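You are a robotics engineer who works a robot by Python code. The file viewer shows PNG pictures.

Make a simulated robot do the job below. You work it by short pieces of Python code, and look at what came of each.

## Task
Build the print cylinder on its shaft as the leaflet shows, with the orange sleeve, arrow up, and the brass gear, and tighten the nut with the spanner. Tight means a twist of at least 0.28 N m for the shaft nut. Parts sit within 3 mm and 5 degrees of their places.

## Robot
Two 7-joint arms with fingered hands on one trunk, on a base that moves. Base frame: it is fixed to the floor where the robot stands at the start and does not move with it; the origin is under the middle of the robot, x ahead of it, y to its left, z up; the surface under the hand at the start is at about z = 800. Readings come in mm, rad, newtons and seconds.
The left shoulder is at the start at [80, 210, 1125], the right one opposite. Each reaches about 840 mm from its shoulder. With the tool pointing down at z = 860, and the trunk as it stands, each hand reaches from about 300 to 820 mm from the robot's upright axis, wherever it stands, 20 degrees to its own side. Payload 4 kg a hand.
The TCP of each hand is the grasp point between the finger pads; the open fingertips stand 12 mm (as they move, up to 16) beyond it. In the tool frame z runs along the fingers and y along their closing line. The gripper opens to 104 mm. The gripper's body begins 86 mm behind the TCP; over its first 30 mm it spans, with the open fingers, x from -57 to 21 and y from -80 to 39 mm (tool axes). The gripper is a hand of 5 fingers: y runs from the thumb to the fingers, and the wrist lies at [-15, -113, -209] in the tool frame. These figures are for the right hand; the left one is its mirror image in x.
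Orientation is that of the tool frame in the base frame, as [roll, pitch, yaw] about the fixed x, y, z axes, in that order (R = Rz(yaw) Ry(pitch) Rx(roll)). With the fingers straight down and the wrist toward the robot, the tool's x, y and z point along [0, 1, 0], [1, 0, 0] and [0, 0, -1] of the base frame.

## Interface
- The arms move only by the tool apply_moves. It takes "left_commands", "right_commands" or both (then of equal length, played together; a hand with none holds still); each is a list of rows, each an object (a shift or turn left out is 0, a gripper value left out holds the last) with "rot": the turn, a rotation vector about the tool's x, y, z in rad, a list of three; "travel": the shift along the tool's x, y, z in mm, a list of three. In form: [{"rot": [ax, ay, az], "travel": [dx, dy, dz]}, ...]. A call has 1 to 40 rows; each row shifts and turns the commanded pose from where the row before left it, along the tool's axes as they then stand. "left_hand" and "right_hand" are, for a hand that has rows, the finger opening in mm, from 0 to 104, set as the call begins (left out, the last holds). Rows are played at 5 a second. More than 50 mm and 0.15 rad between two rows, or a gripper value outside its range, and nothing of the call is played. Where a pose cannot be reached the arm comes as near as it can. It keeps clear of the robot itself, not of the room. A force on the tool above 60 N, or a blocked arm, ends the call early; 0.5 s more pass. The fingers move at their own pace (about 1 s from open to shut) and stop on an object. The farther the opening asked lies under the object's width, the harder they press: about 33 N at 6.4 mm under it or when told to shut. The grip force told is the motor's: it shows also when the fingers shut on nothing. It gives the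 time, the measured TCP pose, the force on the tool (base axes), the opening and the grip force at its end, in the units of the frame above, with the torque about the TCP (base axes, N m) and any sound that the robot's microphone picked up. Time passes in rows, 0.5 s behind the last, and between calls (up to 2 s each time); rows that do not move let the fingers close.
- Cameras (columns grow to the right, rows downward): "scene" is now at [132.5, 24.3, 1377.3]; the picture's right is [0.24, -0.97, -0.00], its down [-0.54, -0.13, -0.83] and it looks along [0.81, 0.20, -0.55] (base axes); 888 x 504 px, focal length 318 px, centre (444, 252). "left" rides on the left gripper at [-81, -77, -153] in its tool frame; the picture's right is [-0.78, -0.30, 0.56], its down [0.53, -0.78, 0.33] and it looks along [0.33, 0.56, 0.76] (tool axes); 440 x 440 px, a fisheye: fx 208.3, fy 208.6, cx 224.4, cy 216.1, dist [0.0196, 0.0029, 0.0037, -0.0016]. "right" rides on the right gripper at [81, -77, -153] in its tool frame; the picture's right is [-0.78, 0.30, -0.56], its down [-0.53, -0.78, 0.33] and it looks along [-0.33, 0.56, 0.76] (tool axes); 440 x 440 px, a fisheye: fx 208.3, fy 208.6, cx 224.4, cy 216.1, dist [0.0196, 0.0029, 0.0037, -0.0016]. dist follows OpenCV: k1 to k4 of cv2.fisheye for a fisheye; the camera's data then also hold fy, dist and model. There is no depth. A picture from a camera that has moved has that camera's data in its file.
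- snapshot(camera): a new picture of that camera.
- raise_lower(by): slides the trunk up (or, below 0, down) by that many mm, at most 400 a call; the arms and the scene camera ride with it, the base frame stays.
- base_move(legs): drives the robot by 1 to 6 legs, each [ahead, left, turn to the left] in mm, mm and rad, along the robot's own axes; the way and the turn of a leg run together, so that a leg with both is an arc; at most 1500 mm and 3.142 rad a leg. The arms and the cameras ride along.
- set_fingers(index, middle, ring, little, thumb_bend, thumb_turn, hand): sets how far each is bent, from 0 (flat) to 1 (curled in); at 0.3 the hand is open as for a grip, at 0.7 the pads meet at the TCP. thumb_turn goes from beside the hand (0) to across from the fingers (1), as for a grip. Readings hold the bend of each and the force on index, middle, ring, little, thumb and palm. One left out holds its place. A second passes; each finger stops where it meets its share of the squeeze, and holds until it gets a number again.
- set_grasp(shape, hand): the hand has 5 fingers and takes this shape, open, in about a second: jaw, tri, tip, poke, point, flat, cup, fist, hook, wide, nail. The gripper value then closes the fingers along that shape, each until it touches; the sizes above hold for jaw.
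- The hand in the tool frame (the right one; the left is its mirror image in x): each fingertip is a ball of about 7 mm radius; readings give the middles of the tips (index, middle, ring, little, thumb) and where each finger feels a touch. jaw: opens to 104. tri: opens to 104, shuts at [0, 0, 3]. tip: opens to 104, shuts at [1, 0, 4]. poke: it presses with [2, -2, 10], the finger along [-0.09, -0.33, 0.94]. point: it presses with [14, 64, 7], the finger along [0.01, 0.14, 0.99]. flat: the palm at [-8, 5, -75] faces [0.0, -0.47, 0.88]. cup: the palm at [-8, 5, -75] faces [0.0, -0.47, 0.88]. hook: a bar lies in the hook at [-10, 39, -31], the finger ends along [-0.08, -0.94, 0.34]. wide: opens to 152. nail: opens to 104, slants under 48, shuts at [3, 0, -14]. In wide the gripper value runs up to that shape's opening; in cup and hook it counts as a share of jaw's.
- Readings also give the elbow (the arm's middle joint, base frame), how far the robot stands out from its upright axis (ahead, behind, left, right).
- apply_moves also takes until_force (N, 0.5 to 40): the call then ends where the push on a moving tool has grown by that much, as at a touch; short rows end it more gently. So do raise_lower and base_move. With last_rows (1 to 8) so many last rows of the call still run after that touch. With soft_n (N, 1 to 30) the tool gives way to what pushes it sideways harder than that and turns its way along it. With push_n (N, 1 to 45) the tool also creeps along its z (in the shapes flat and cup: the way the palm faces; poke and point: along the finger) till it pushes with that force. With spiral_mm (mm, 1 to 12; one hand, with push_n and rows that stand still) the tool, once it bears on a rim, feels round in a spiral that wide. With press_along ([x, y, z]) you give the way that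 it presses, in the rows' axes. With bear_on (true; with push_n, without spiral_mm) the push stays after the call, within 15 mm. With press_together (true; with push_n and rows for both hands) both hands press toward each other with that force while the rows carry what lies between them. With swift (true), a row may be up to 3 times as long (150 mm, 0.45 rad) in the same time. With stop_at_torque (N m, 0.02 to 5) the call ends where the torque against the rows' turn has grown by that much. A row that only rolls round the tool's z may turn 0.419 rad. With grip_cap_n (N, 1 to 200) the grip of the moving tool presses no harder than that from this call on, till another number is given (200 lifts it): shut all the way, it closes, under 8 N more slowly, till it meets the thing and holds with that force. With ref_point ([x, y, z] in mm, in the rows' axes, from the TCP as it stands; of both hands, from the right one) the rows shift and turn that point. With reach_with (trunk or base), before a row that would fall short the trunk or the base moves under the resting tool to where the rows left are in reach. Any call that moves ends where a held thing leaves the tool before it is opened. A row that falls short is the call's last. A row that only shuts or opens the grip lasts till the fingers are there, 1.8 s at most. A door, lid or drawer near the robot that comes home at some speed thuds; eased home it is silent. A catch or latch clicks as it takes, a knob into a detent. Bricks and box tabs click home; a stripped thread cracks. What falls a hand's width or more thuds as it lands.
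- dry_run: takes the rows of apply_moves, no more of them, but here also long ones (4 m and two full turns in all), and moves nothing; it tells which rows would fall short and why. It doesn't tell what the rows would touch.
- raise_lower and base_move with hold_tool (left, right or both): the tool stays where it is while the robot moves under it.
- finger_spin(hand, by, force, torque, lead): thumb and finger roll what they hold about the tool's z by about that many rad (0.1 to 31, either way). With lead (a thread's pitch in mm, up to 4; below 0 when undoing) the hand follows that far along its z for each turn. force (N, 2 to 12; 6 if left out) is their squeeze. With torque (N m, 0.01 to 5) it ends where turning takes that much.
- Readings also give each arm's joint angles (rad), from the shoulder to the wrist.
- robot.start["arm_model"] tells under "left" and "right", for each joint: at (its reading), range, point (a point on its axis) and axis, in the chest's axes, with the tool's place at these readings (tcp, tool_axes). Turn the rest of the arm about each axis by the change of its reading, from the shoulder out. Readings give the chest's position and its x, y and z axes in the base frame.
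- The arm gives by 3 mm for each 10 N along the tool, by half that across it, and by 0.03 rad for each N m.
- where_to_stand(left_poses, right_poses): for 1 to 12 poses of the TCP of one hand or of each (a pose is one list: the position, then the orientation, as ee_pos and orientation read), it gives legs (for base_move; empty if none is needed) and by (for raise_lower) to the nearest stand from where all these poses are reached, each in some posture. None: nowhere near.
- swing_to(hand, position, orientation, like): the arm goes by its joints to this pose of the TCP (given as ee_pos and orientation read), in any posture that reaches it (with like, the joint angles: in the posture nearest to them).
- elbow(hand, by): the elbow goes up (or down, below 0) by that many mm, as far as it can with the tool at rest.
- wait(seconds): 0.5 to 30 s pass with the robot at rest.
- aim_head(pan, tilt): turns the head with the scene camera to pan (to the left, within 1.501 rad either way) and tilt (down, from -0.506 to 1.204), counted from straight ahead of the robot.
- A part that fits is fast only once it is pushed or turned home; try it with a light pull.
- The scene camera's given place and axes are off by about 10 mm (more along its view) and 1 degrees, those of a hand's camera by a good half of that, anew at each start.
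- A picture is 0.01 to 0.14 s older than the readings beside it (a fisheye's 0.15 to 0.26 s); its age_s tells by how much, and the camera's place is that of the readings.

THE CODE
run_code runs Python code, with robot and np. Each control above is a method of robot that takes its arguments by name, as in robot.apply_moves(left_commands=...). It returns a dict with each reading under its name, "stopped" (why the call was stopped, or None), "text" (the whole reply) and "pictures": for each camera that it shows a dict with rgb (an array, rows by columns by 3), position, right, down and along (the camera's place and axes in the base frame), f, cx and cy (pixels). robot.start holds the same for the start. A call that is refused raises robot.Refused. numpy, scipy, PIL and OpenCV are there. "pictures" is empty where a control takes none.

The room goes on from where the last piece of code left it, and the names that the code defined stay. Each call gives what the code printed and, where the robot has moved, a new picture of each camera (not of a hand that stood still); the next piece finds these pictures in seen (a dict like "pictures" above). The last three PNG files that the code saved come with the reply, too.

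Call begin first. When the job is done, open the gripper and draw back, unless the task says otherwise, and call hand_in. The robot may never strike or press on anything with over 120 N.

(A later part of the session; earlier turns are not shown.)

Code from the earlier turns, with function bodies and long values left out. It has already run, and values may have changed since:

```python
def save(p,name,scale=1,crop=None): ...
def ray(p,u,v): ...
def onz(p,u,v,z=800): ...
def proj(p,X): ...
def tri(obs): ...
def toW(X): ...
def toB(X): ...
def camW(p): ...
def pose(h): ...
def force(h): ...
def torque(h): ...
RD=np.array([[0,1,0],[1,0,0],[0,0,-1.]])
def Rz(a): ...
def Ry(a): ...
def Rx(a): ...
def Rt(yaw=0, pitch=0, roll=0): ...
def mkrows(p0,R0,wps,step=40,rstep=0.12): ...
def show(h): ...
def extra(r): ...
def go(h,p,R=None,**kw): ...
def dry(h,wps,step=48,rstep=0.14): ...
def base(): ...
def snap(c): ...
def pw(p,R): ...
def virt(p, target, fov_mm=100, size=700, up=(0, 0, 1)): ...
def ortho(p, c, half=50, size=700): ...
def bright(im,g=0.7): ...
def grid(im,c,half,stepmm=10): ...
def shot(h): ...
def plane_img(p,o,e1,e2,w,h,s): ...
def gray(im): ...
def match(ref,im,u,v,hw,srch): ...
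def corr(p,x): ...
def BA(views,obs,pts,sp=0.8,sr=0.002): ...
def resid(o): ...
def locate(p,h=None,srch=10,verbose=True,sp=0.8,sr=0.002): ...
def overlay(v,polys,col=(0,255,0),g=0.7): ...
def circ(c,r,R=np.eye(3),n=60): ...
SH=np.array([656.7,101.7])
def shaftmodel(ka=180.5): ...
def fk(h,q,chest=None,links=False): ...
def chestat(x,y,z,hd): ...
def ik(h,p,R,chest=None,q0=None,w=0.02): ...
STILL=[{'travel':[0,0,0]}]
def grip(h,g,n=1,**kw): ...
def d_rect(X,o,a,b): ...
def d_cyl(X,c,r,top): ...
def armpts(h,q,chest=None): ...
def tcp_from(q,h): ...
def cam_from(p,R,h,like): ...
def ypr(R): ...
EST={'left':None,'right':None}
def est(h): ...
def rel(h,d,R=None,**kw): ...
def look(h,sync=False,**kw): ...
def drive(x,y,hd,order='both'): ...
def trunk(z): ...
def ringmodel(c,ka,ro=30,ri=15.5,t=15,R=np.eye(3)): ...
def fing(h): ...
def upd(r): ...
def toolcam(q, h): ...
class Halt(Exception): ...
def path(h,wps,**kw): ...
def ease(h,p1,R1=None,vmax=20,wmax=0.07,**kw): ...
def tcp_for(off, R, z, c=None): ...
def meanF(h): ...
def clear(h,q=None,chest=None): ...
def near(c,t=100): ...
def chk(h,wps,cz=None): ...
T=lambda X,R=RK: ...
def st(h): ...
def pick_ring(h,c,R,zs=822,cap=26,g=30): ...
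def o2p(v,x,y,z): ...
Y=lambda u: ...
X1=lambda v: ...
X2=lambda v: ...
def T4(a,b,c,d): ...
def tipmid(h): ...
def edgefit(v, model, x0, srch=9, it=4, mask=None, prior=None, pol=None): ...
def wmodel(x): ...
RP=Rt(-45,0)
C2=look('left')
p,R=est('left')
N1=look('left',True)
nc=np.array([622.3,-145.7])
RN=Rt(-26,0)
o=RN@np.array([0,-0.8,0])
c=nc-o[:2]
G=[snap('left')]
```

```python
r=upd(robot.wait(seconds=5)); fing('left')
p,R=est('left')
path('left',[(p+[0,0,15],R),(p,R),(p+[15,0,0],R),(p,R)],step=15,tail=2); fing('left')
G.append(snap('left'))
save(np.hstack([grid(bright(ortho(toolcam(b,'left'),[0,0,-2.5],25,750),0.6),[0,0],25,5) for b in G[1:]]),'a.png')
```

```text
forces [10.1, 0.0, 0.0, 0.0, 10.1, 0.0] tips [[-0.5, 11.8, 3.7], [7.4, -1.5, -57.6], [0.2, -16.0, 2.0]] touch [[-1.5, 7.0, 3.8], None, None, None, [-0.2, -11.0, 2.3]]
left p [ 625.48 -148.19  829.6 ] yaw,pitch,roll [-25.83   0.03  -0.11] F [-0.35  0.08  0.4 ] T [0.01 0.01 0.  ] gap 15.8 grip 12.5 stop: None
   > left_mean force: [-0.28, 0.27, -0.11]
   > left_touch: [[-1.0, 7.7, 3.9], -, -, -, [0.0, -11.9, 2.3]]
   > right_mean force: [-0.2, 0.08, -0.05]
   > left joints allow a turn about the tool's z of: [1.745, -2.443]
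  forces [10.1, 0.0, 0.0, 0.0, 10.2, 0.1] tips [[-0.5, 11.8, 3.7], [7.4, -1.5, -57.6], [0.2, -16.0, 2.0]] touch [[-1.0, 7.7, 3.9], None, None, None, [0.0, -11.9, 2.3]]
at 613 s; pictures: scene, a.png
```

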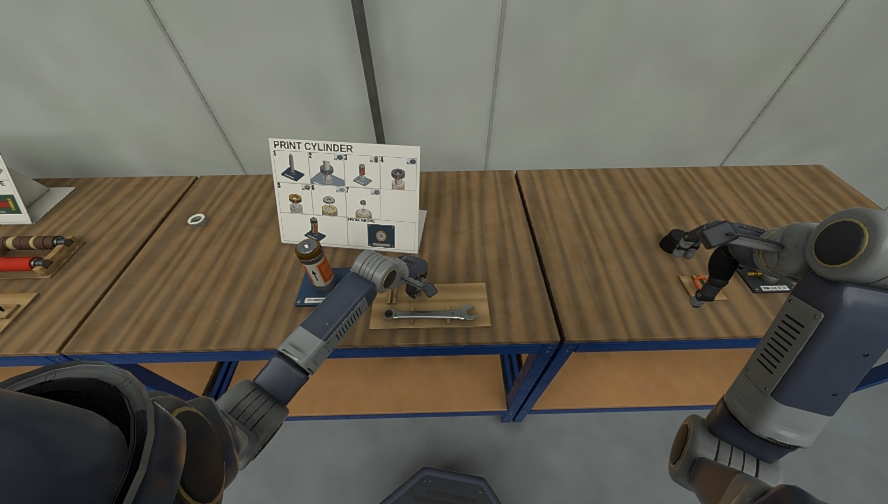

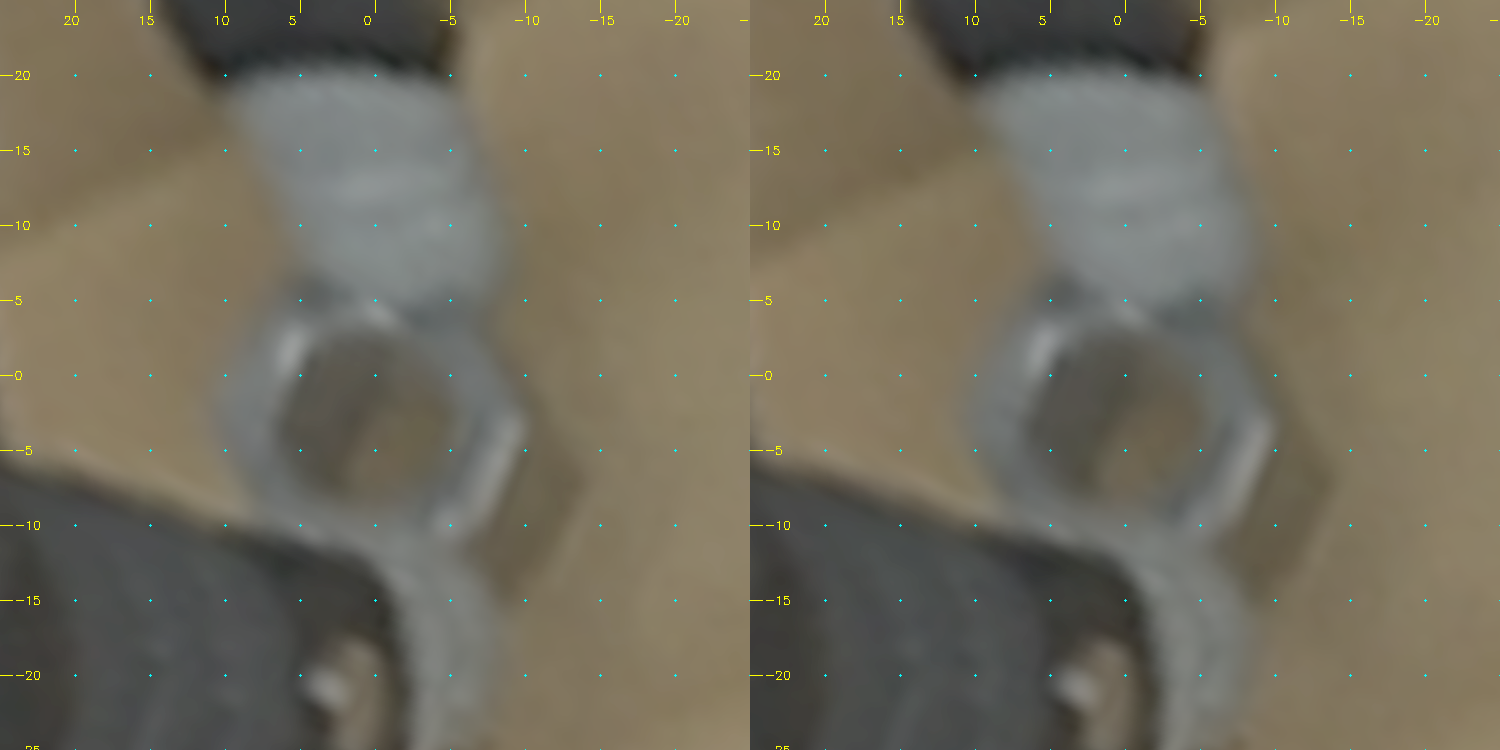

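```python
OFF=(-2.6,0.7); RP=Rt(5,0)
chk('left',[(tcp_for(OFF,Rt(y,0),z),Rt(y,0)) for y,z in((5,1030),(5,990),(-40,990),(-80,990))])
ease('left',[625,-130,1035],Rt(-20,0),vmax=16,quiet=True)
ease('left',tcp_for(OFF,RP,1030),RP,vmax=16,quiet=True)
ease('left',tcp_for(OFF,RP,1003),RP,vmax=8,tail=2); fing('left'); st('left')
C1=look('left',True)
go('left',tcp_for(OFF,RP,998),RP,step=2,tail=3)
C1=look('left',True)
p,R=C1['T']; nn=p+R@RD.T@np.array([*OFF,-3]); print(nn)
def hexa(c,r,a): 
    t=np.radians(a+60*np.arange(7)); return np.array(c)+np.stack([r*np.cos(t),r*np.sin(t),0*t],1)
save(overlay(virt(C1,[*SH,985],55,900),[circ(nn,6),hexa(nn,10.9,5+90),hexa(nn-[0,0,10.3],10.9,95),circ([*SH,980.6],5.2)],g=0.6),'a.png')
```

```text
[ 659.  101. 1030.] 0.0 [ 1.01  0.85 -0.81  1.58  0.53 -1.49  0.23] {}
[659. 101. 990.] 0.0 [ 1.03  0.76 -0.85  1.55  0.48 -1.4   0.2 ] {'shaft': (81, 'hand')}
[658.  99. 990.] 0.0 [ 1.02  0.88 -0.73  1.26  1.03 -1.46 -0.73] {'shaft': (81, 'hand')}
[656.  99. 990.] 0.0 [ 0.86  1.1  -0.69  0.81  1.27 -1.73 -1.48] {'shaft': (81, 'hand')}
left p [ 659.19  100.91 1003.  ] yaw,pitch,roll [ 4.94 -0.26 -0.  ] F [-0.06  0.36  0.1 ] T [-0.02 -0.01  0.04] gap 15.1 grip 12.1 stop: None
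   > left_mean force: [-0.42, 0.12, 0.19]
   > left_touch: [[-0.2, 8.9, 3.9], -, -, -, [0.4, -9.8, 1.8]]
   > right_mean force: [0.28, -0.05, 0.16]
   > left joints allow a turn about the tool's z of: [2.094, -1.396]
  forces [10.3, 0.1, 0.1, 0.0, 10.3, 0.1] tips [[-0.1, 13.3, 3.5], [7.4, -1.5, -57.6], [0.1, -14.8, 2.4]] touch [[-0.2, 8.9, 3.9], None, None, None, [0.4, -9.8, 1.8]]
  q [1.014, 0.775, -0.812, 1.569, 0.485, -1.438, 0.197] {'shaft': (96, 'hand')} chest z 1279.4
locate n 27 med 0.03 d [ 0.31  0.47 -0.29 -0.07  0.08  0.03]
  true tcp [ 659.56  102.3  1003.81] [ 5.02 -0.16 -0.09] | est [ 659.35  101.23 1003.  ] [ 5. -0.  0.]
left p [658.66 102.06 997.3 ] yaw,pitch,roll [4.99 0.38 0.29] F [-0.51 -0.48 -0.6 ] T [-0.02  0.02  0.01] gap 15.1 grip 11.9 stop: None
   > left_mean force: [0.03, 0.29, -0.21]
   > left_touch: [[0.1, 9.0, 3.9], -, -, -, [-0.5, -9.9, 2.4]]
   > right_mean force: [0.15, -0.17, -0.18]
   > left joints allow a turn about the tool's z of: [2.269, -1.396]
locate n 27 med 0.04 d [-0.18 -0.5   0.56 -0.01  0.04 -0.02]
  true tcp [659.04 101.97 998.36] [5.01 0.36 0.35] | est [659.35 101.23 998.  ] [ 5. -0.  0.]
[656.4  102.46 995.35]
at 626 s; pictures: scene, left, a.png
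```

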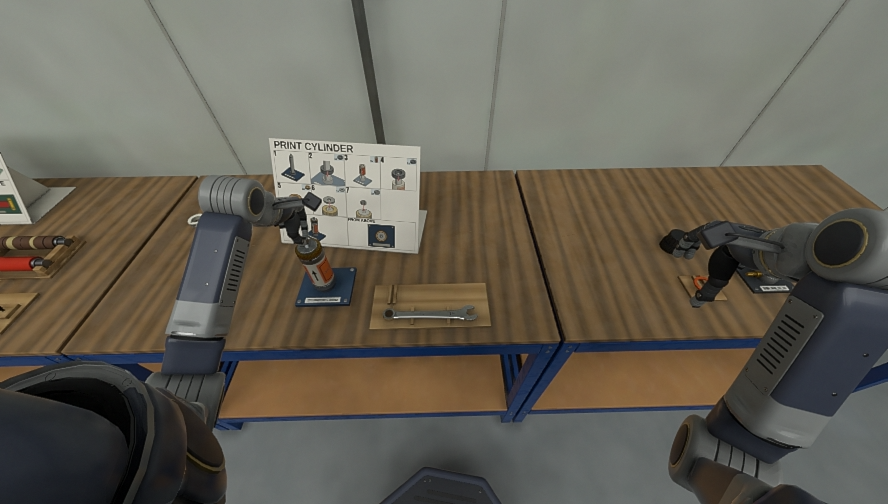

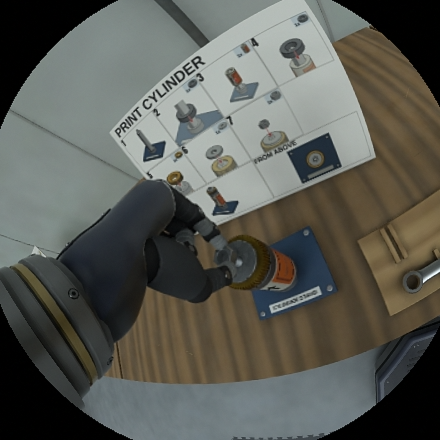

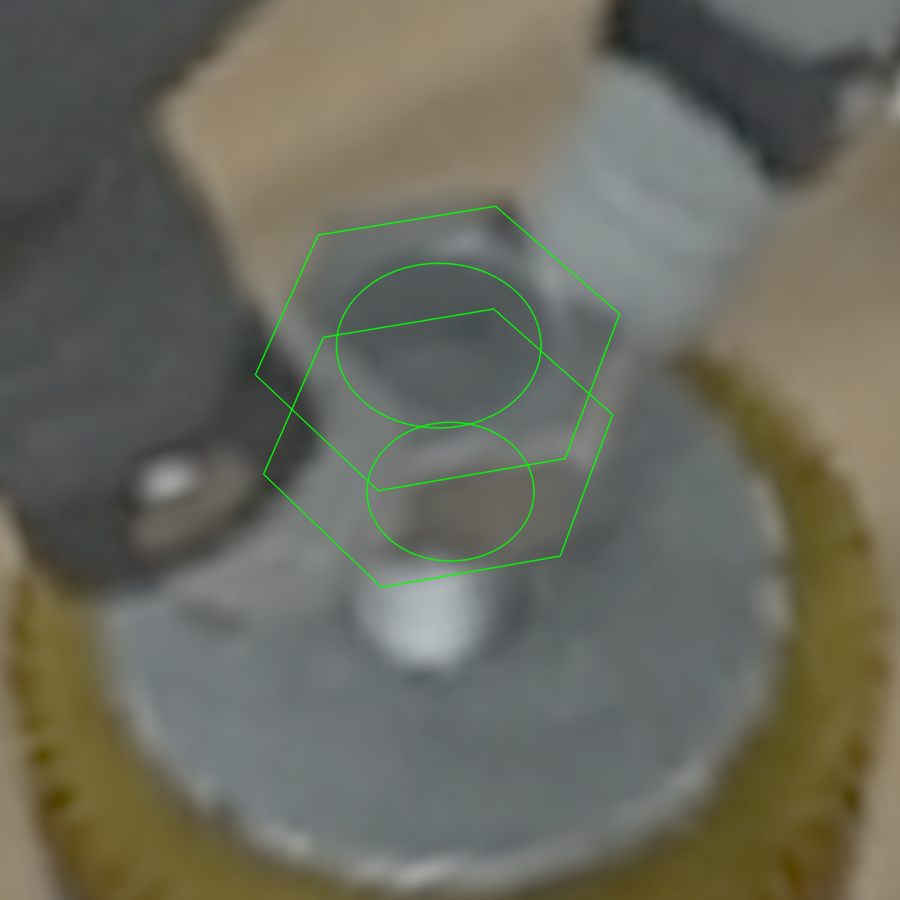

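```python
im1=grid(bright(ortho(toolcam(C1,'left'),[0,0,-3],20,700),0.6),[0,0],20,5)
OFF=(-1.3,0.7)
go('left',tcp_for(OFF,RP,997),RP,step=2,tail=3)
C1=look('left',True)
r=go('left',tcp_for(OFF,RP,985),RP,step=0.6,until_force=2.5); fing('left')
C2=look('left')
p,R=C2['T']; nn=p+R@RD.T@np.array([*OFF,-3]); print(nn)
save(np.hstack([im1,overlay(virt(C2,[*SH,985],55,700),[circ(nn,6),hexa(nn,10.9,5+90),circ([*SH,980.6],5.2)],g=0.6)]),'a.png')
```

```text
left p [658.53 100.15 995.9 ] yaw,pitch,roll [ 5.11  0.26 -0.17] F [0.71 0.12 0.  ] T [ 0.01  0.01 -0.02] gap 15.1 grip 12.1 stop: None
   > left_mean force: [-0.07, 0.14, -0.16]
   > left_touch: [[0.2, 8.8, 4.1], -, -, -, [-0.5, -10.5, 2.0]]
   > right_mean force: [-0.19, 0.24, 0.1]
   > left joints allow a turn about the tool's z of: [2.094, -1.396]
locate n 26 med 0.03 d [-0.71  0.15 -0.62  0.05  0.03 -0.  ]
  true tcp [658.14 100.44 997.04] [ 5.03  0.22 -0.16] | est [658.06 101.12 997.  ] [ 5. -0.  0.]
left p [658.66  99.58 991.5 ] yaw,pitch,roll [ 5.05 -0.26 -0.11] F [-0.3   1.64  0.4 ] T [-0.03 -0.04  0.02] gap 15.5 grip 12.0 stop: stopped in row 10 (left hand): the force on the tool changed by as much as was asked; the commanded pose now lies on the row's line, as far along as the tool got
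   > left_touch: [[0.1, 7.4, 3.3], -, -, -, [-0.4, -10.6, 2.2]]
   > left joints allow a turn about the tool's z of: [2.094, -1.396]
   > stopped in row 10 (left hand): the force on the tool changed by as much as was asked; the commanded pose now lies on the row's line, as far along as the tool got
  forces [10.4, 0.1, 0.1, 0.0, 10.4, 0.0] tips [[-0.8, 13.0, 4.4], [7.4, -1.5, -57.6], [0.8, -15.8, 2.3]] touch [[0.1, 7.4, 3.3], None, None, None, [-0.4, -10.6, 2.2]]
locate n 26 med 0.03 d [-0.69 -0.27 -0.75  0.    0.11  0.01]
  true tcp [658.55 100.42 992.75] [ 5.03 -0.23 -0.09] | est [658.66  99.58 991.5 ] [ 5.05 -0.26 -0.11]
[657.19 101.   989.75]
at 630 s; pictures: scene, left, a.png
```

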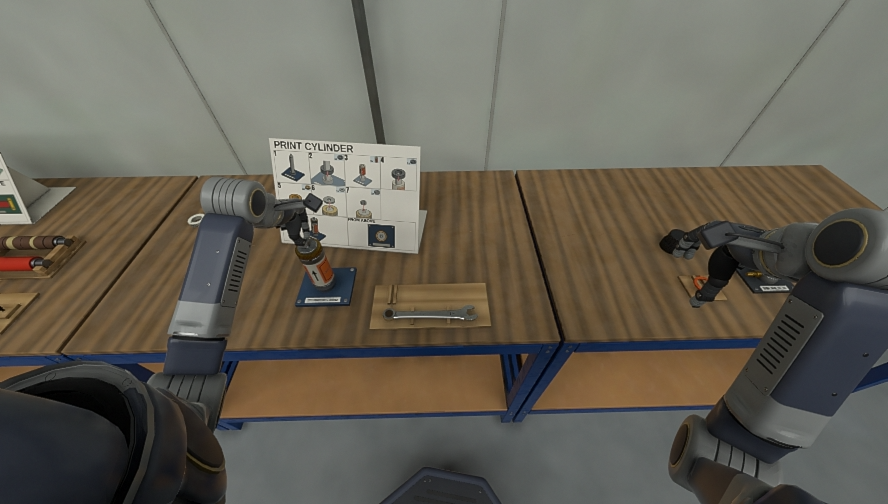

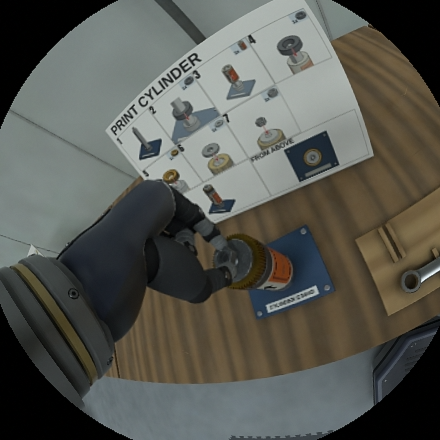

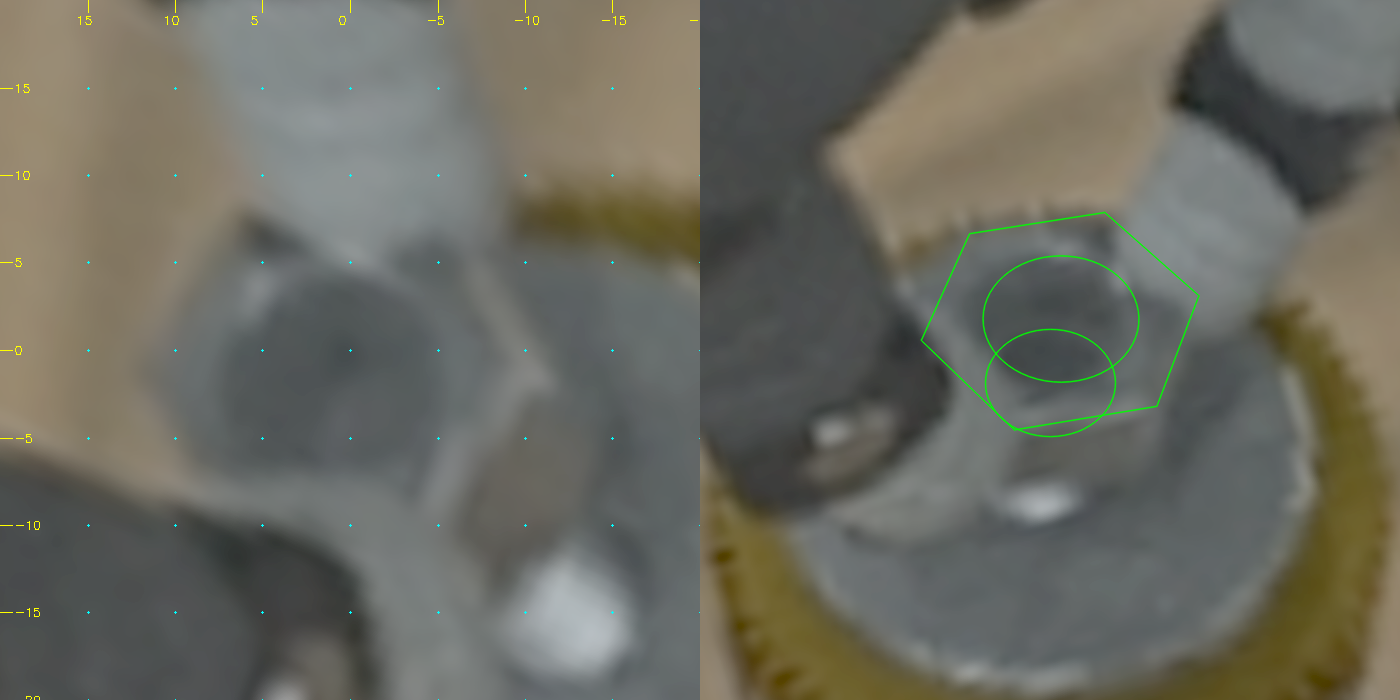

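```python
EST['left']=C2['T']
rel('left',[0,0.6,0],tail=1,quiet=True)
r=upd(robot.apply_moves(left_commands=STILL*6,push_n=3)); show('left'); extra(r); EST['left']=None
RV=Rt(55,42,0)
chk('right',[([600,-350,1060],Rt(30,20)),([745,-40,965],RV)])
ease('right',[600,-350,1060],Rt(30,20),vmax=35,wmax=.12,quiet=True)
ease('right',[740,-50,965],RV,vmax=25,tail=3); st('right')
V1=look('right'); C2=look('left')
save(overlay(virt(V1,[*SH,980],70,800),[circ([*SH,971],22),[[*SH,950],[*SH,1010]]],g=0.55),'a.png')
```

```text
left p [657.78 101.09 991.6 ] yaw,pitch,roll [ 5.05 -0.15 -0.11] F [-0.76  2.85  2.9 ] T [-0.01 -0.05  0.03] gap 15.2 grip 12.0 stop: None
   > left_mean force: [1.11, 1.93, 2.36]
   > left_touch: [[-1.9, 9.2, 4.0], -, -, -, [-0.3, -9.9, 1.9]]
   > right_mean force: [-0.16, -0.17, 0.15]
   > left joints allow a turn about the tool's z of: [2.094, -1.396]
[ 600 -350 1060] 0.0 [ 0.26  0.59 -0.45  1.7   0.65 -1.28 -0.32] {}
[745 -40 965] 11.2 [-0.53  1.15  0.38  0.05  1.4  -0.6  -1.95] {}
right p [740.02 -53.38 968.3 ] yaw,pitch,roll [54.29 41.75  0.23] F [0.65 0.33 0.2 ] T [ 0.02 -0.01  0.01] gap 78.4 grip 0.1 stop: None
   > left_touch: [[-2.1, 8.5, 4.5], -, -, -, [-0.9, -11.8, 1.8]]
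   > right hand out of reach, approached as far as the arm can: row 22 (row 22: joint 4 at its end (1 is at the shoulder); short by 4.0 mm and 0.0 rad)
   > right joints allow a turn about the tool's z of: [0.349, 0.0]
  q [-0.49, 1.145, -0.093, 0.065, 1.834, -0.627, -1.922] {} chest z 1279.6
locate n 18 med 0.1 d [-1.61 -0.84  0.45 -0.01  0.11 -0.19]
  true tcp [739.61 -53.04 968.11] [54.45 41.74 -0.05] | est [740. -50. 965.] [55. 42. -0.]
locate n 25 med 0.03 d [ 0.21 -0.63  0.1  -0.    0.02  0.  ]
  true tcp [658.48 101.48 992.34] [ 5.   -0.15 -0.15] | est [657.52 101.67 992.  ] [ 4.94 -0.09 -0.11]
at 641 s; pictures: scene, right, a.png
```

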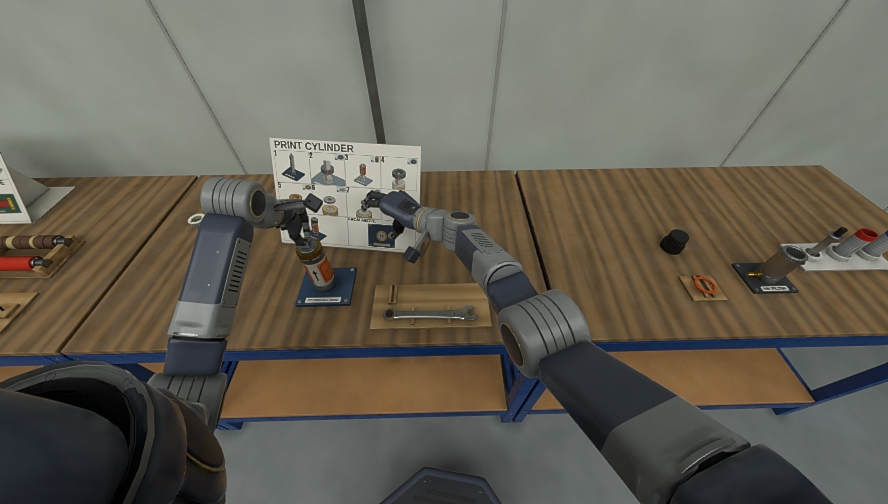

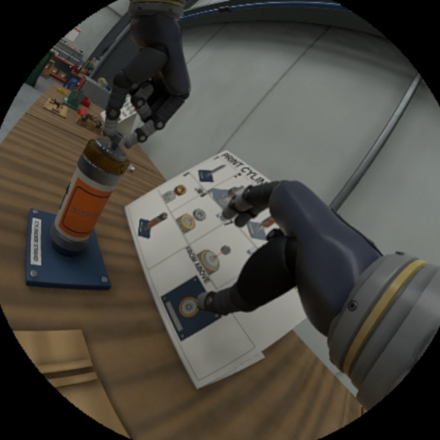

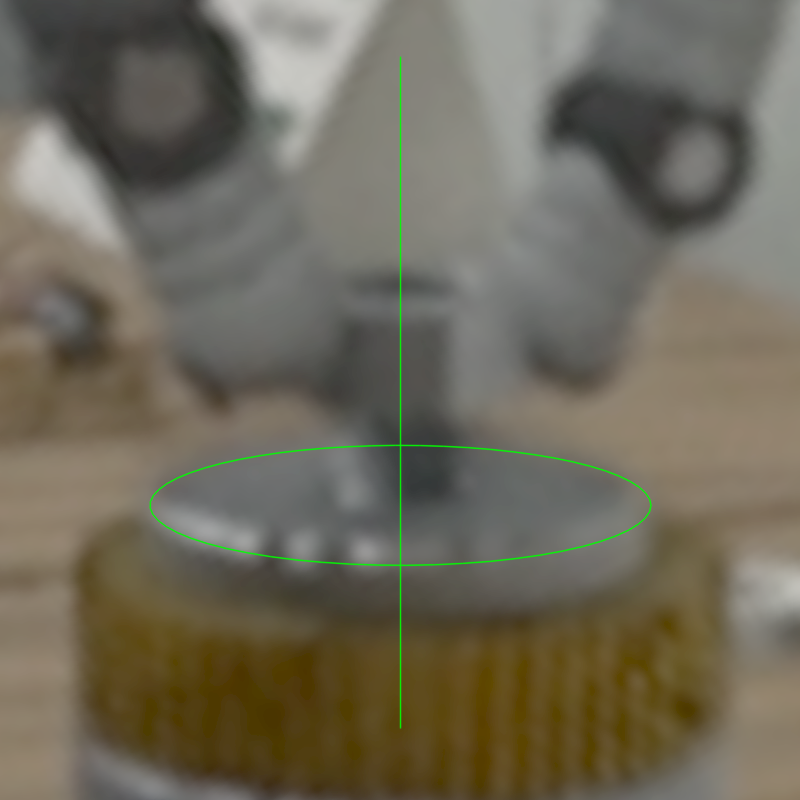

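```python
def turn(h,deg,stepr=0.08,ref=(0,0,0),**kw):
    n=int(np.ceil(abs(np.radians(deg))/stepr)); rows=[{'rot':[0,0,float(np.radians(deg)/n)]}]*n+STILL*2
    r=upd(robot.apply_moves(**{h+'_commands':rows},ref_point=[float(x) for x in ref],**kw)); EST[h]=None; show(h); extra(r); return r
upd(robot.apply_moves(left_commands=[{'travel':[0.3,0.2,0]}]))
REF=(0.0,-1.2,8)
turn('left',-40,ref=REF,push_n=3); st('left'); C2=look('left')
turn('left',60,ref=REF,push_n=3); st('left'); C2=look('left')
turn('left',55,ref=REF,push_n=3); st('left'); C2=look('left')
V2=look('right')
save(np.hstack([overlay(virt(v,[*SH,980],60,700),[circ([*SH,971.8],22)],g=0.55) for v in (V2,C2)]),'a.png')
```

```text
left p [663.13 100.22 991.1 ] yaw,pitch,roll [44.47 -0.21 -0.34] F [11.88 -2.57  0.8 ] T [-0.   -0.01  0.03] gap 13.1 grip 12.0 stop: None
   > left_mean force: [6.36, -10.35, 1.36]
   > left_touch: [[0.2, 5.5, 3.1], -, -, -, [-4.1, -3.4, 1.5]]
   > right_mean force: [-0.14, -0.11, 0.0]
   > left joints allow a turn about the tool's z of: [2.793, -0.698]
  q [0.784, 0.754, -0.777, 1.532, 0.01, -1.677, 0.911] {'shaft': (84, 'hand')} chest z 1279.2
locate n 22 med 0.05 d [ 0.16 -0.34 -0.53 -0.15  0.15  0.11]
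  true tcp [662.94  99.94 991.76] [44.41 -0.23 -0.42] | est [663.13 100.22 991.1 ] [44.47 -0.21 -0.34]
left p [659.66  93.39 989.9 ] yaw,pitch,roll [-15.52  -0.21  -0.29] F [  1.58 -10.59   3.1 ] T [-0.06 -0.01  0.  ] gap 10.9 grip 12.0 stop: None
   > left_mean force: [-5.12, -8.74, 3.04]
   > left_touch: [[-1.3, 2.1, 1.9], -, -, -, [-2.0, -3.4, -0.1]]
   > right_mean force: [0.04, 0.12, -0.16]
   > left joints allow a turn about the tool's z of: [1.745, -2.967]
  q [1.023, 0.773, -0.749, 1.475, 0.721, -1.401, -0.236] {'shaft': (81, 'hand')} chest z 1277.7
locate n 21 med 0.04 d [ 0.44  0.19  0.26  0.01 -0.02 -0.12]
  true tcp [659.4   93.76 990.72] [-15.5   -0.25  -0.27] | est [659.66  93.39 989.9 ] [-15.52  -0.21  -0.29]
left p [653.11  94.24 989.7 ] yaw,pitch,roll [-70.23   0.38  -0.86] F [-8.08 -9.37  2.6 ] T [-0.03 -0.03  0.03] gap 11.0 grip 12.4 stop: None
   > left_mean force: [-13.88, -2.0, 2.59]
   > left_touch: [[-1.9, 0.7, 1.9], -, -, -, [-3.2, -4.8, 0.1]]
   > right_mean force: [0.02, 0.13, -0.1]
   > left joints allow a turn about the tool's z of: [0.873, -2.793]
  q [0.911, 1.031, -0.7, 0.948, 1.251, -1.663, -1.283] {'shaft': (80, 'hand')} chest z 1278.9
locate n 12 med 0.08 d [-0.56 -0.56  0.57 -0.11  0.02 -0.11]
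  true tcp [653.65  93.54 989.62] [-70.25   0.36  -0.75] | est [653.11  94.24 989.7 ] [-70.23   0.38  -0.86]
locate n 18 med 0.1 d [-0.59 -0.54 -0.5  -0.05  0.14 -0.12]
  true tcp [738.74 -54.73 968.66] [54.4  41.8  -0.06] | est [740. -50. 965.] [55. 42. -0.]
at 650 s; pictures: scene, left, a.png
```

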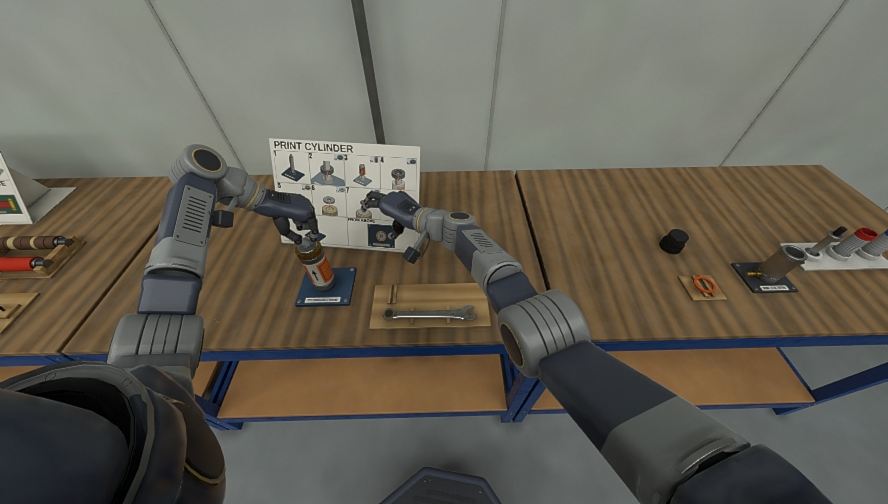

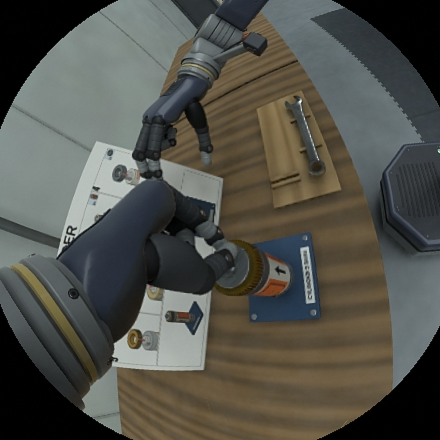

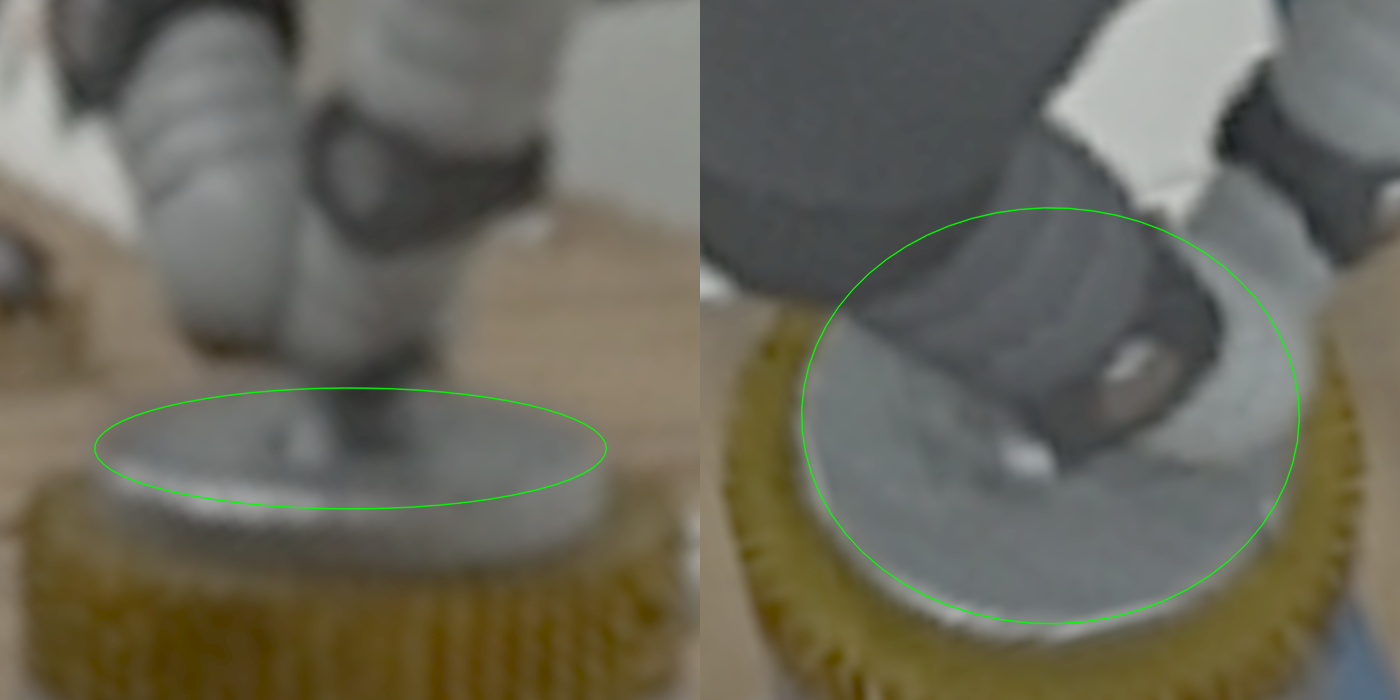

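```python
r=grip('left',32,6); show('left'); fing('left')
C2=look('left'); V2=look('right')
save(np.hstack([overlay(virt(v,[*SH,980],60,700),[circ([*SH,971.8],22)],g=0.55) for v in (V2,C2)]),'a.png')
```

```text
left p [651.83  89.32 989.7 ] yaw,pitch,roll [-70.06  -0.09  -0.4 ] F [-0.59  1.36 -0.4 ] T [0.   0.01 0.01] gap 31.3 grip 0.0 stop: None
  forces [0.1, 0.1, 0.1, 0.1, 1.5, 0.0] tips [[0.8, 23.3, 3.2], [8.4, -4.4, -47.5], [-0.7, -23.9, 3.6]] touch [None, None, None, None, [3.5, -18.6, 3.2]]
locate n 11 med 0.11 d [-1.6   1.52  1.72  0.55  0.07 -0.15]
  true tcp [652.03  88.57 988.89] [-70.26   0.29  -0.71] | est [651.83  89.32 989.7 ] [-70.06  -0.09  -0.4 ]
locate n 17 med 0.1 d [-0.01 -0.21  0.09 -0.14  0.1  -0.17]
  true tcp [740.53 -52.97 967.15] [54.39 41.71 -0.01] | est [740. -50. 965.] [55. 42. -0.]
at 654 s; pictures: scene, left, a.png
```

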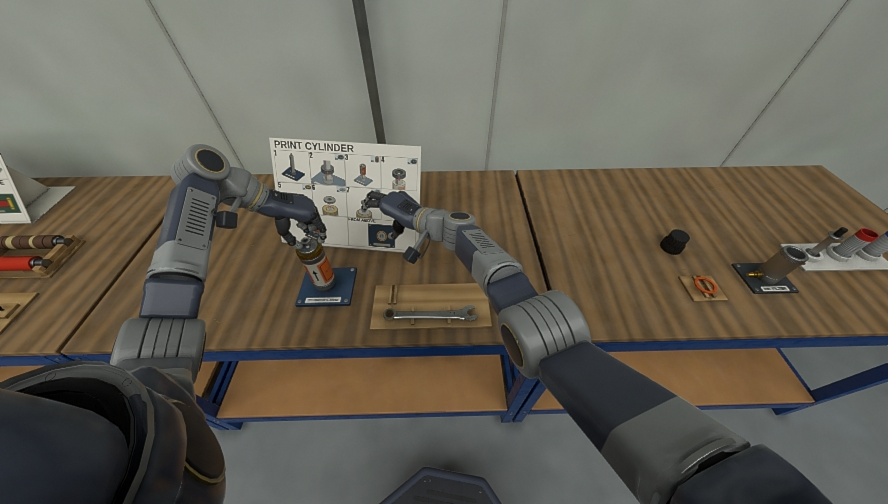

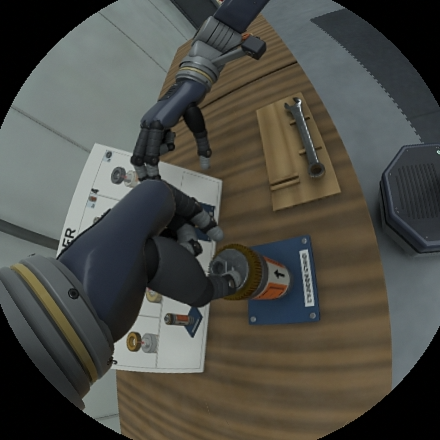

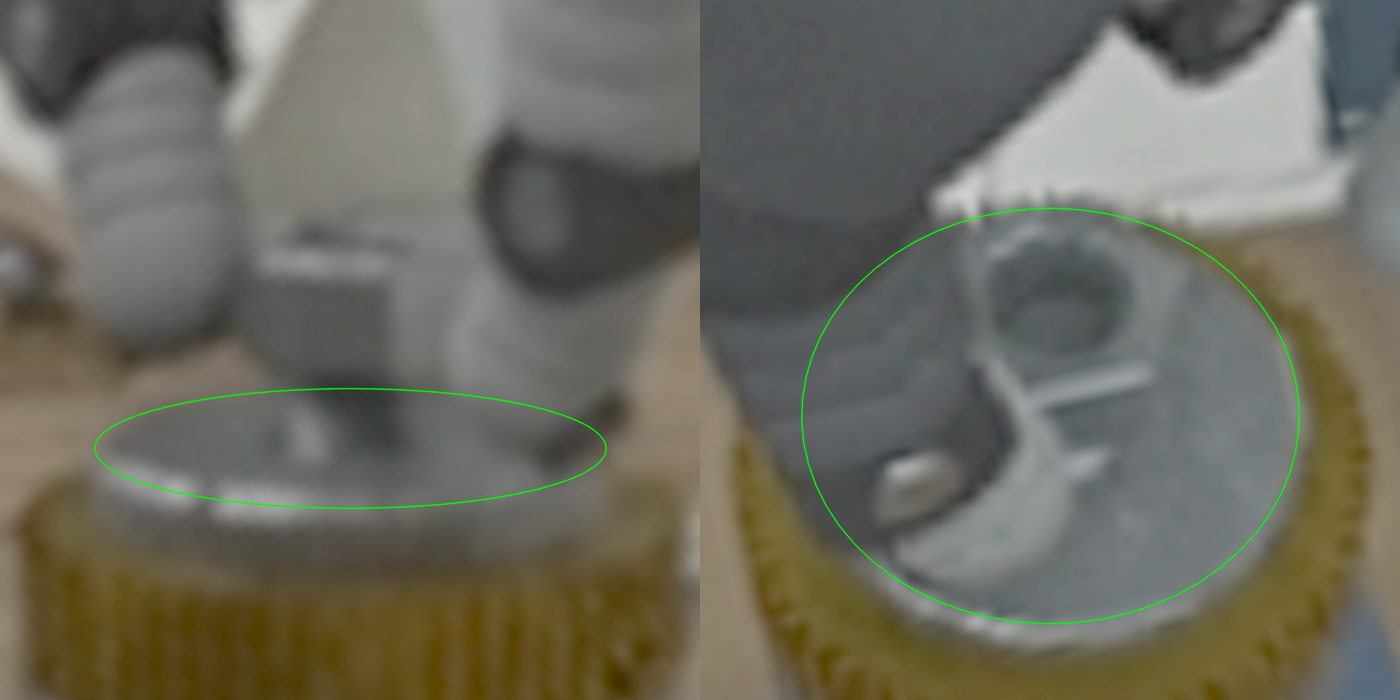

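```python
EST['left']=None
rel('left',[1,5,0],step=2,quiet=True)
rel('left',[2,4,25],step=5,quiet=True)
RP=Rt(-20,0)
ease('left',[*SH,1012],RP,tail=3)
C2=look('left',True); V2=look('right')
def nutview(V,C,zt,a):
    M=[hexa([*SH,zt],10.9,a),hexa([*SH,zt-10.3],10.9,a)]
    return np.hstack([overlay(virt(V,[*SH,980],50,600),M+[circ([*SH,971.8],22)],g=0.55),bright(virt(V,[*SH,980],50,600)['rgb'],.55),grid(bright(ortho(C,[*SH,zt],20,600),0.6),SH,20,5)])
save(nutview(V2,C2,989,0),'a.png')
```

```text
left p [ 656.7   100.35 1011.  ] yaw,pitch,roll [-20.04   0.38   0.17] F [-0.19  0.64  0.  ] T [-0.02 -0.04 -0.01] gap 30.8 grip 0.1 stop: None
   > left_mean force: [0.04, 0.38, 0.24]
   > right_mean force: [-0.16, 0.1, -0.02]
   > left joints allow a turn about the tool's z of: [1.92, -1.745]
locate n 21 med 0.03 d [ 0.14 -0.09 -0.45  0.07  0.04 -0.01]
  true tcp [ 656.26  100.75 1011.99] [-20.11   0.26   0.14] | est [ 656.7  101.7 1012. ] [-20.  -0.   0.]
locate n 17 med 0.1 d [-0.16 -0.37  0.04 -0.13  0.11 -0.16]
  true tcp [740.45 -53.19 967.22] [54.36 41.73  0.01] | est [740. -50. 965.] [55. 42. -0.]
at 661 s; pictures: scene, left, a.png
```

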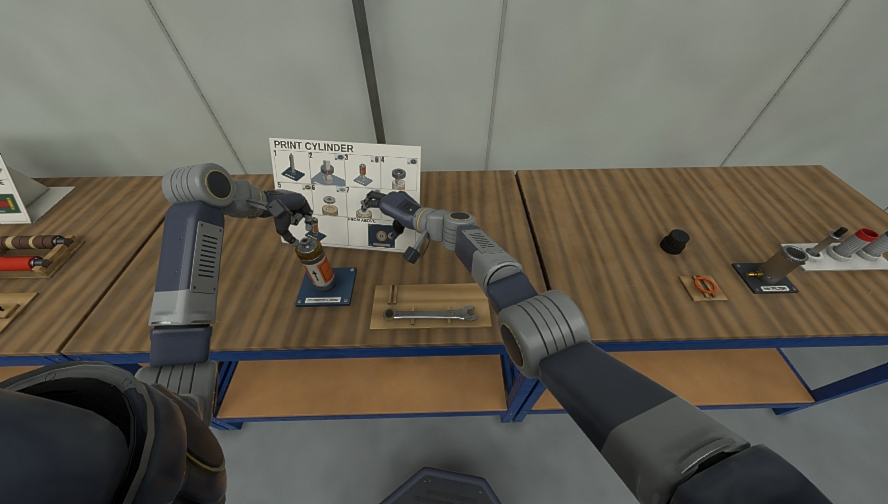

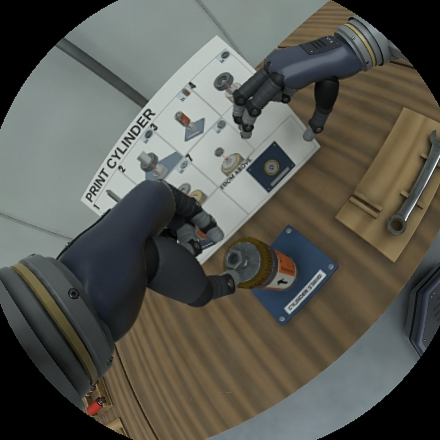

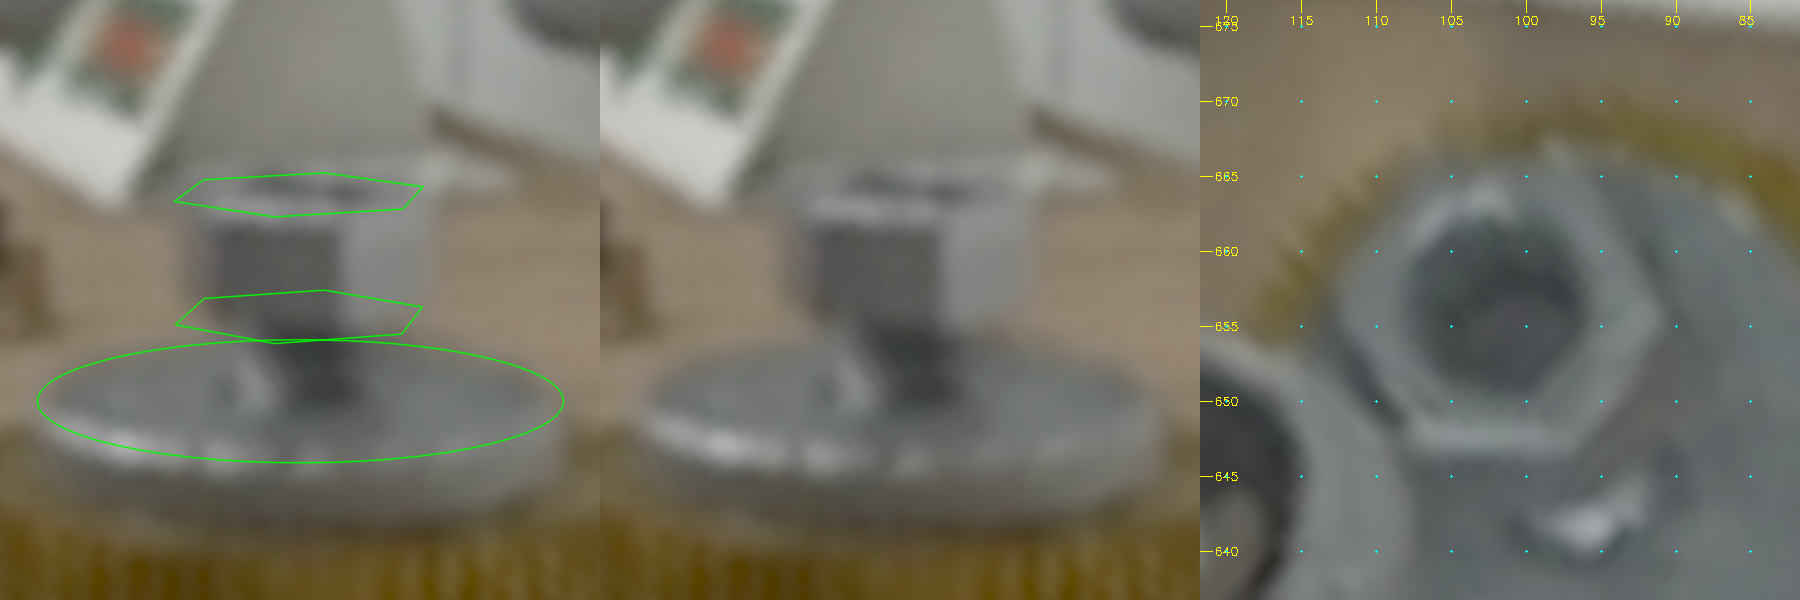

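```python
RP=Rt(-2,0); OFF=(-0.6,0)
go('left',tcp_for(OFF,RP,996),RP,step=5,rstep=0.08,tail=2,quiet=True)
C2=look('left',True)
go('left',tcp_for(OFF,RP,988.3),RP,step=2,tail=2,until_force=3)
r=upd(robot.finger_spin(hand='left',by=3.14,force=6,lead=1.75,torque=0.08)); EST['left']=None; show('left'); extra(r); fing('left')
C2=look('left'); V2=look('right')
save(nutview(V2,C2,988,30),'a.png')
```

```text
locate n 23 med 0.02 d [ 0.74  0.17 -1.06 -0.02 -0.   -0.05]
  true tcp [656.7  102.08 996.53] [-1.94  0.02  0.07] | est [657.3  101.68 996.  ] [-2. -0.  0.]
left p [656.06 100.3  988.  ] yaw,pitch,roll [-1.99  0.03  0.11] F [ 0.    0.14 -0.4 ] T [-0.02 -0.01  0.  ] gap 30.8 grip 0.0 stop: None
   > left_mean force: [0.04, 0.16, 0.15]
   > right_mean force: [0.32, -0.03, 0.04]
   > left joints allow a turn about the tool's z of: [2.094, -1.571]
left p [656.79 100.98 987.  ] yaw,pitch,roll [-1.99  0.03  0.11] F [ 0.15  0.14 -0.6 ] T [ 0.04 -0.03 -0.02] gap 22.8 grip 0.1 stop: None
   > left_mean force: [0.86, -0.28, 0.07]
   > right_mean force: [0.0, -0.08, 0.07]
   > fingers rolled: 3.142
   > strokes: 6
  forces [0.1, 0.1, 0.1, 0.1, 0.0, 0.0] tips [[0.8, 17.9, 5.0], [8.2, -3.1, -50.5], [0.4, -20.7, 2.7]] touch None
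locate n 23 med 0.03 d [ 0.48  0.38 -1.23 -0.02  0.05  0.02]
  true tcp [657.67 101.7  987.49] [-1.96 -0.01  0.15] | est [656.79 100.98 987.  ] [-1.99  0.03  0.11]
locate n 17 med 0.11 d [-0.15 -0.58  0.07 -0.14  0.1  -0.17]
  true tcp [740.35 -53.11 967.35] [54.38 41.72  0.  ] | est [740. -50. 965.] [55. 42. -0.]
at 679 s; pictures: scene, left, a.png
```

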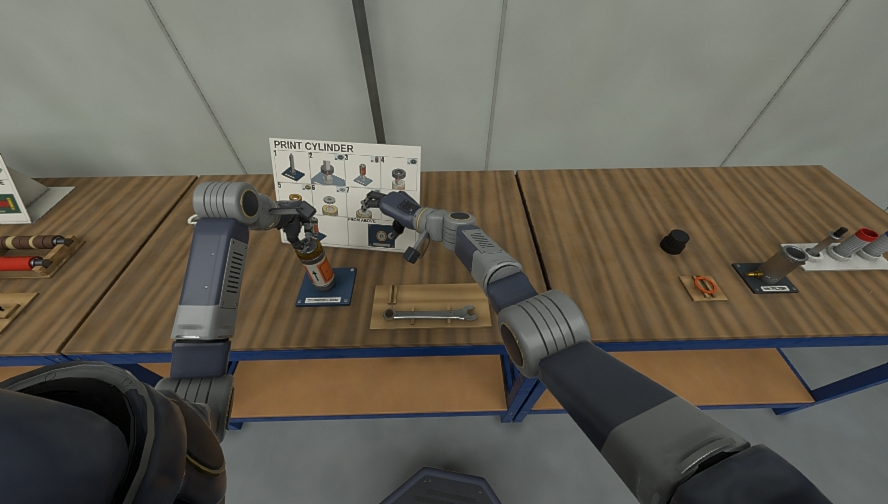

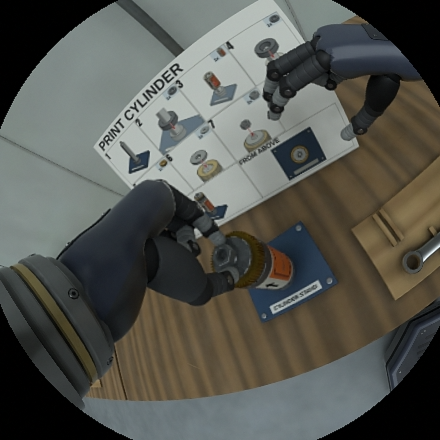

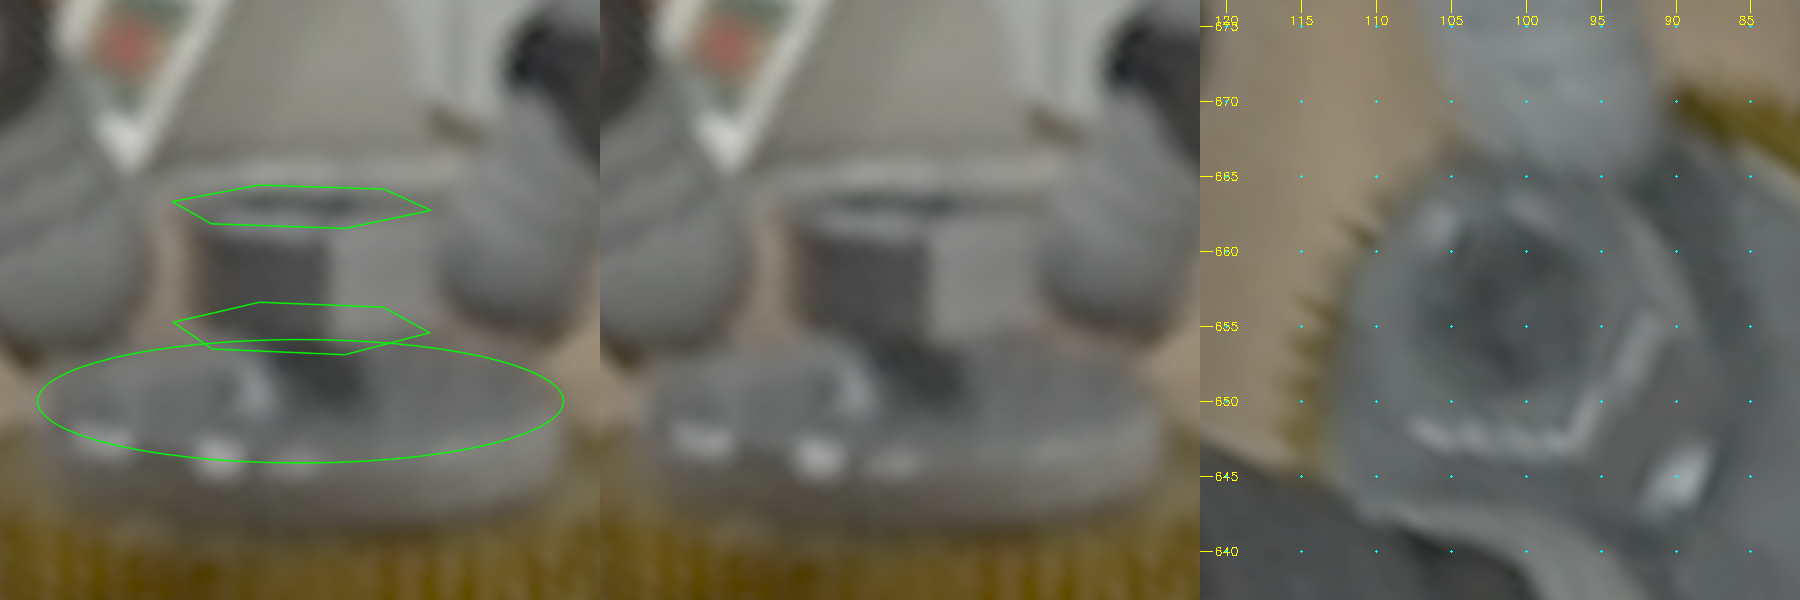

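```python
r=upd(robot.finger_spin(hand='left',by=7.5,force=6,lead=1.75,torque=0.08)); EST['left']=None; show('left'); extra(r); fing('left')
C2=look('left'); V2=look('right')
save(nutview(V2,C2,985.7,30),'a.png')
```

```text
left p [657.4  102.52 985.3 ] yaw,pitch,roll [-1.99  0.03  0.11] F [-0.41  0.44  0.3 ] T [-0.04 -0.01  0.01] gap 24.4 grip 0.1 stop: None
   > left_mean force: [0.58, -0.58, 0.08]
   > right_mean force: [0.01, 0.05, -0.18]
   > fingers rolled: 7.47
   > strokes: 12
  forces [0.1, 0.0, 0.0, 0.0, 0.0, 0.0] tips [[0.1, 17.8, 3.8], [8.2, -3.1, -50.5], [0.4, -20.7, 2.7]] touch None
locate n 23 med 0.04 d [-0.41  0.26 -0.5  -0.05 -0.01  0.02]
  true tcp [657.65 102.06 985.73] [-1.97  0.01  0.17] | est [657.4  102.52 985.3 ] [-1.99  0.03  0.11]
locate n 17 med 0.12 d [-0.28 -0.67 -0.14 -0.14  0.12 -0.18]
  true tcp [740.21 -53.08 967.44] [54.38 41.73 -0.02] | est [740. -50. 965.] [55. 42. -0.]
at 706 s; pictures: scene, a.png
```

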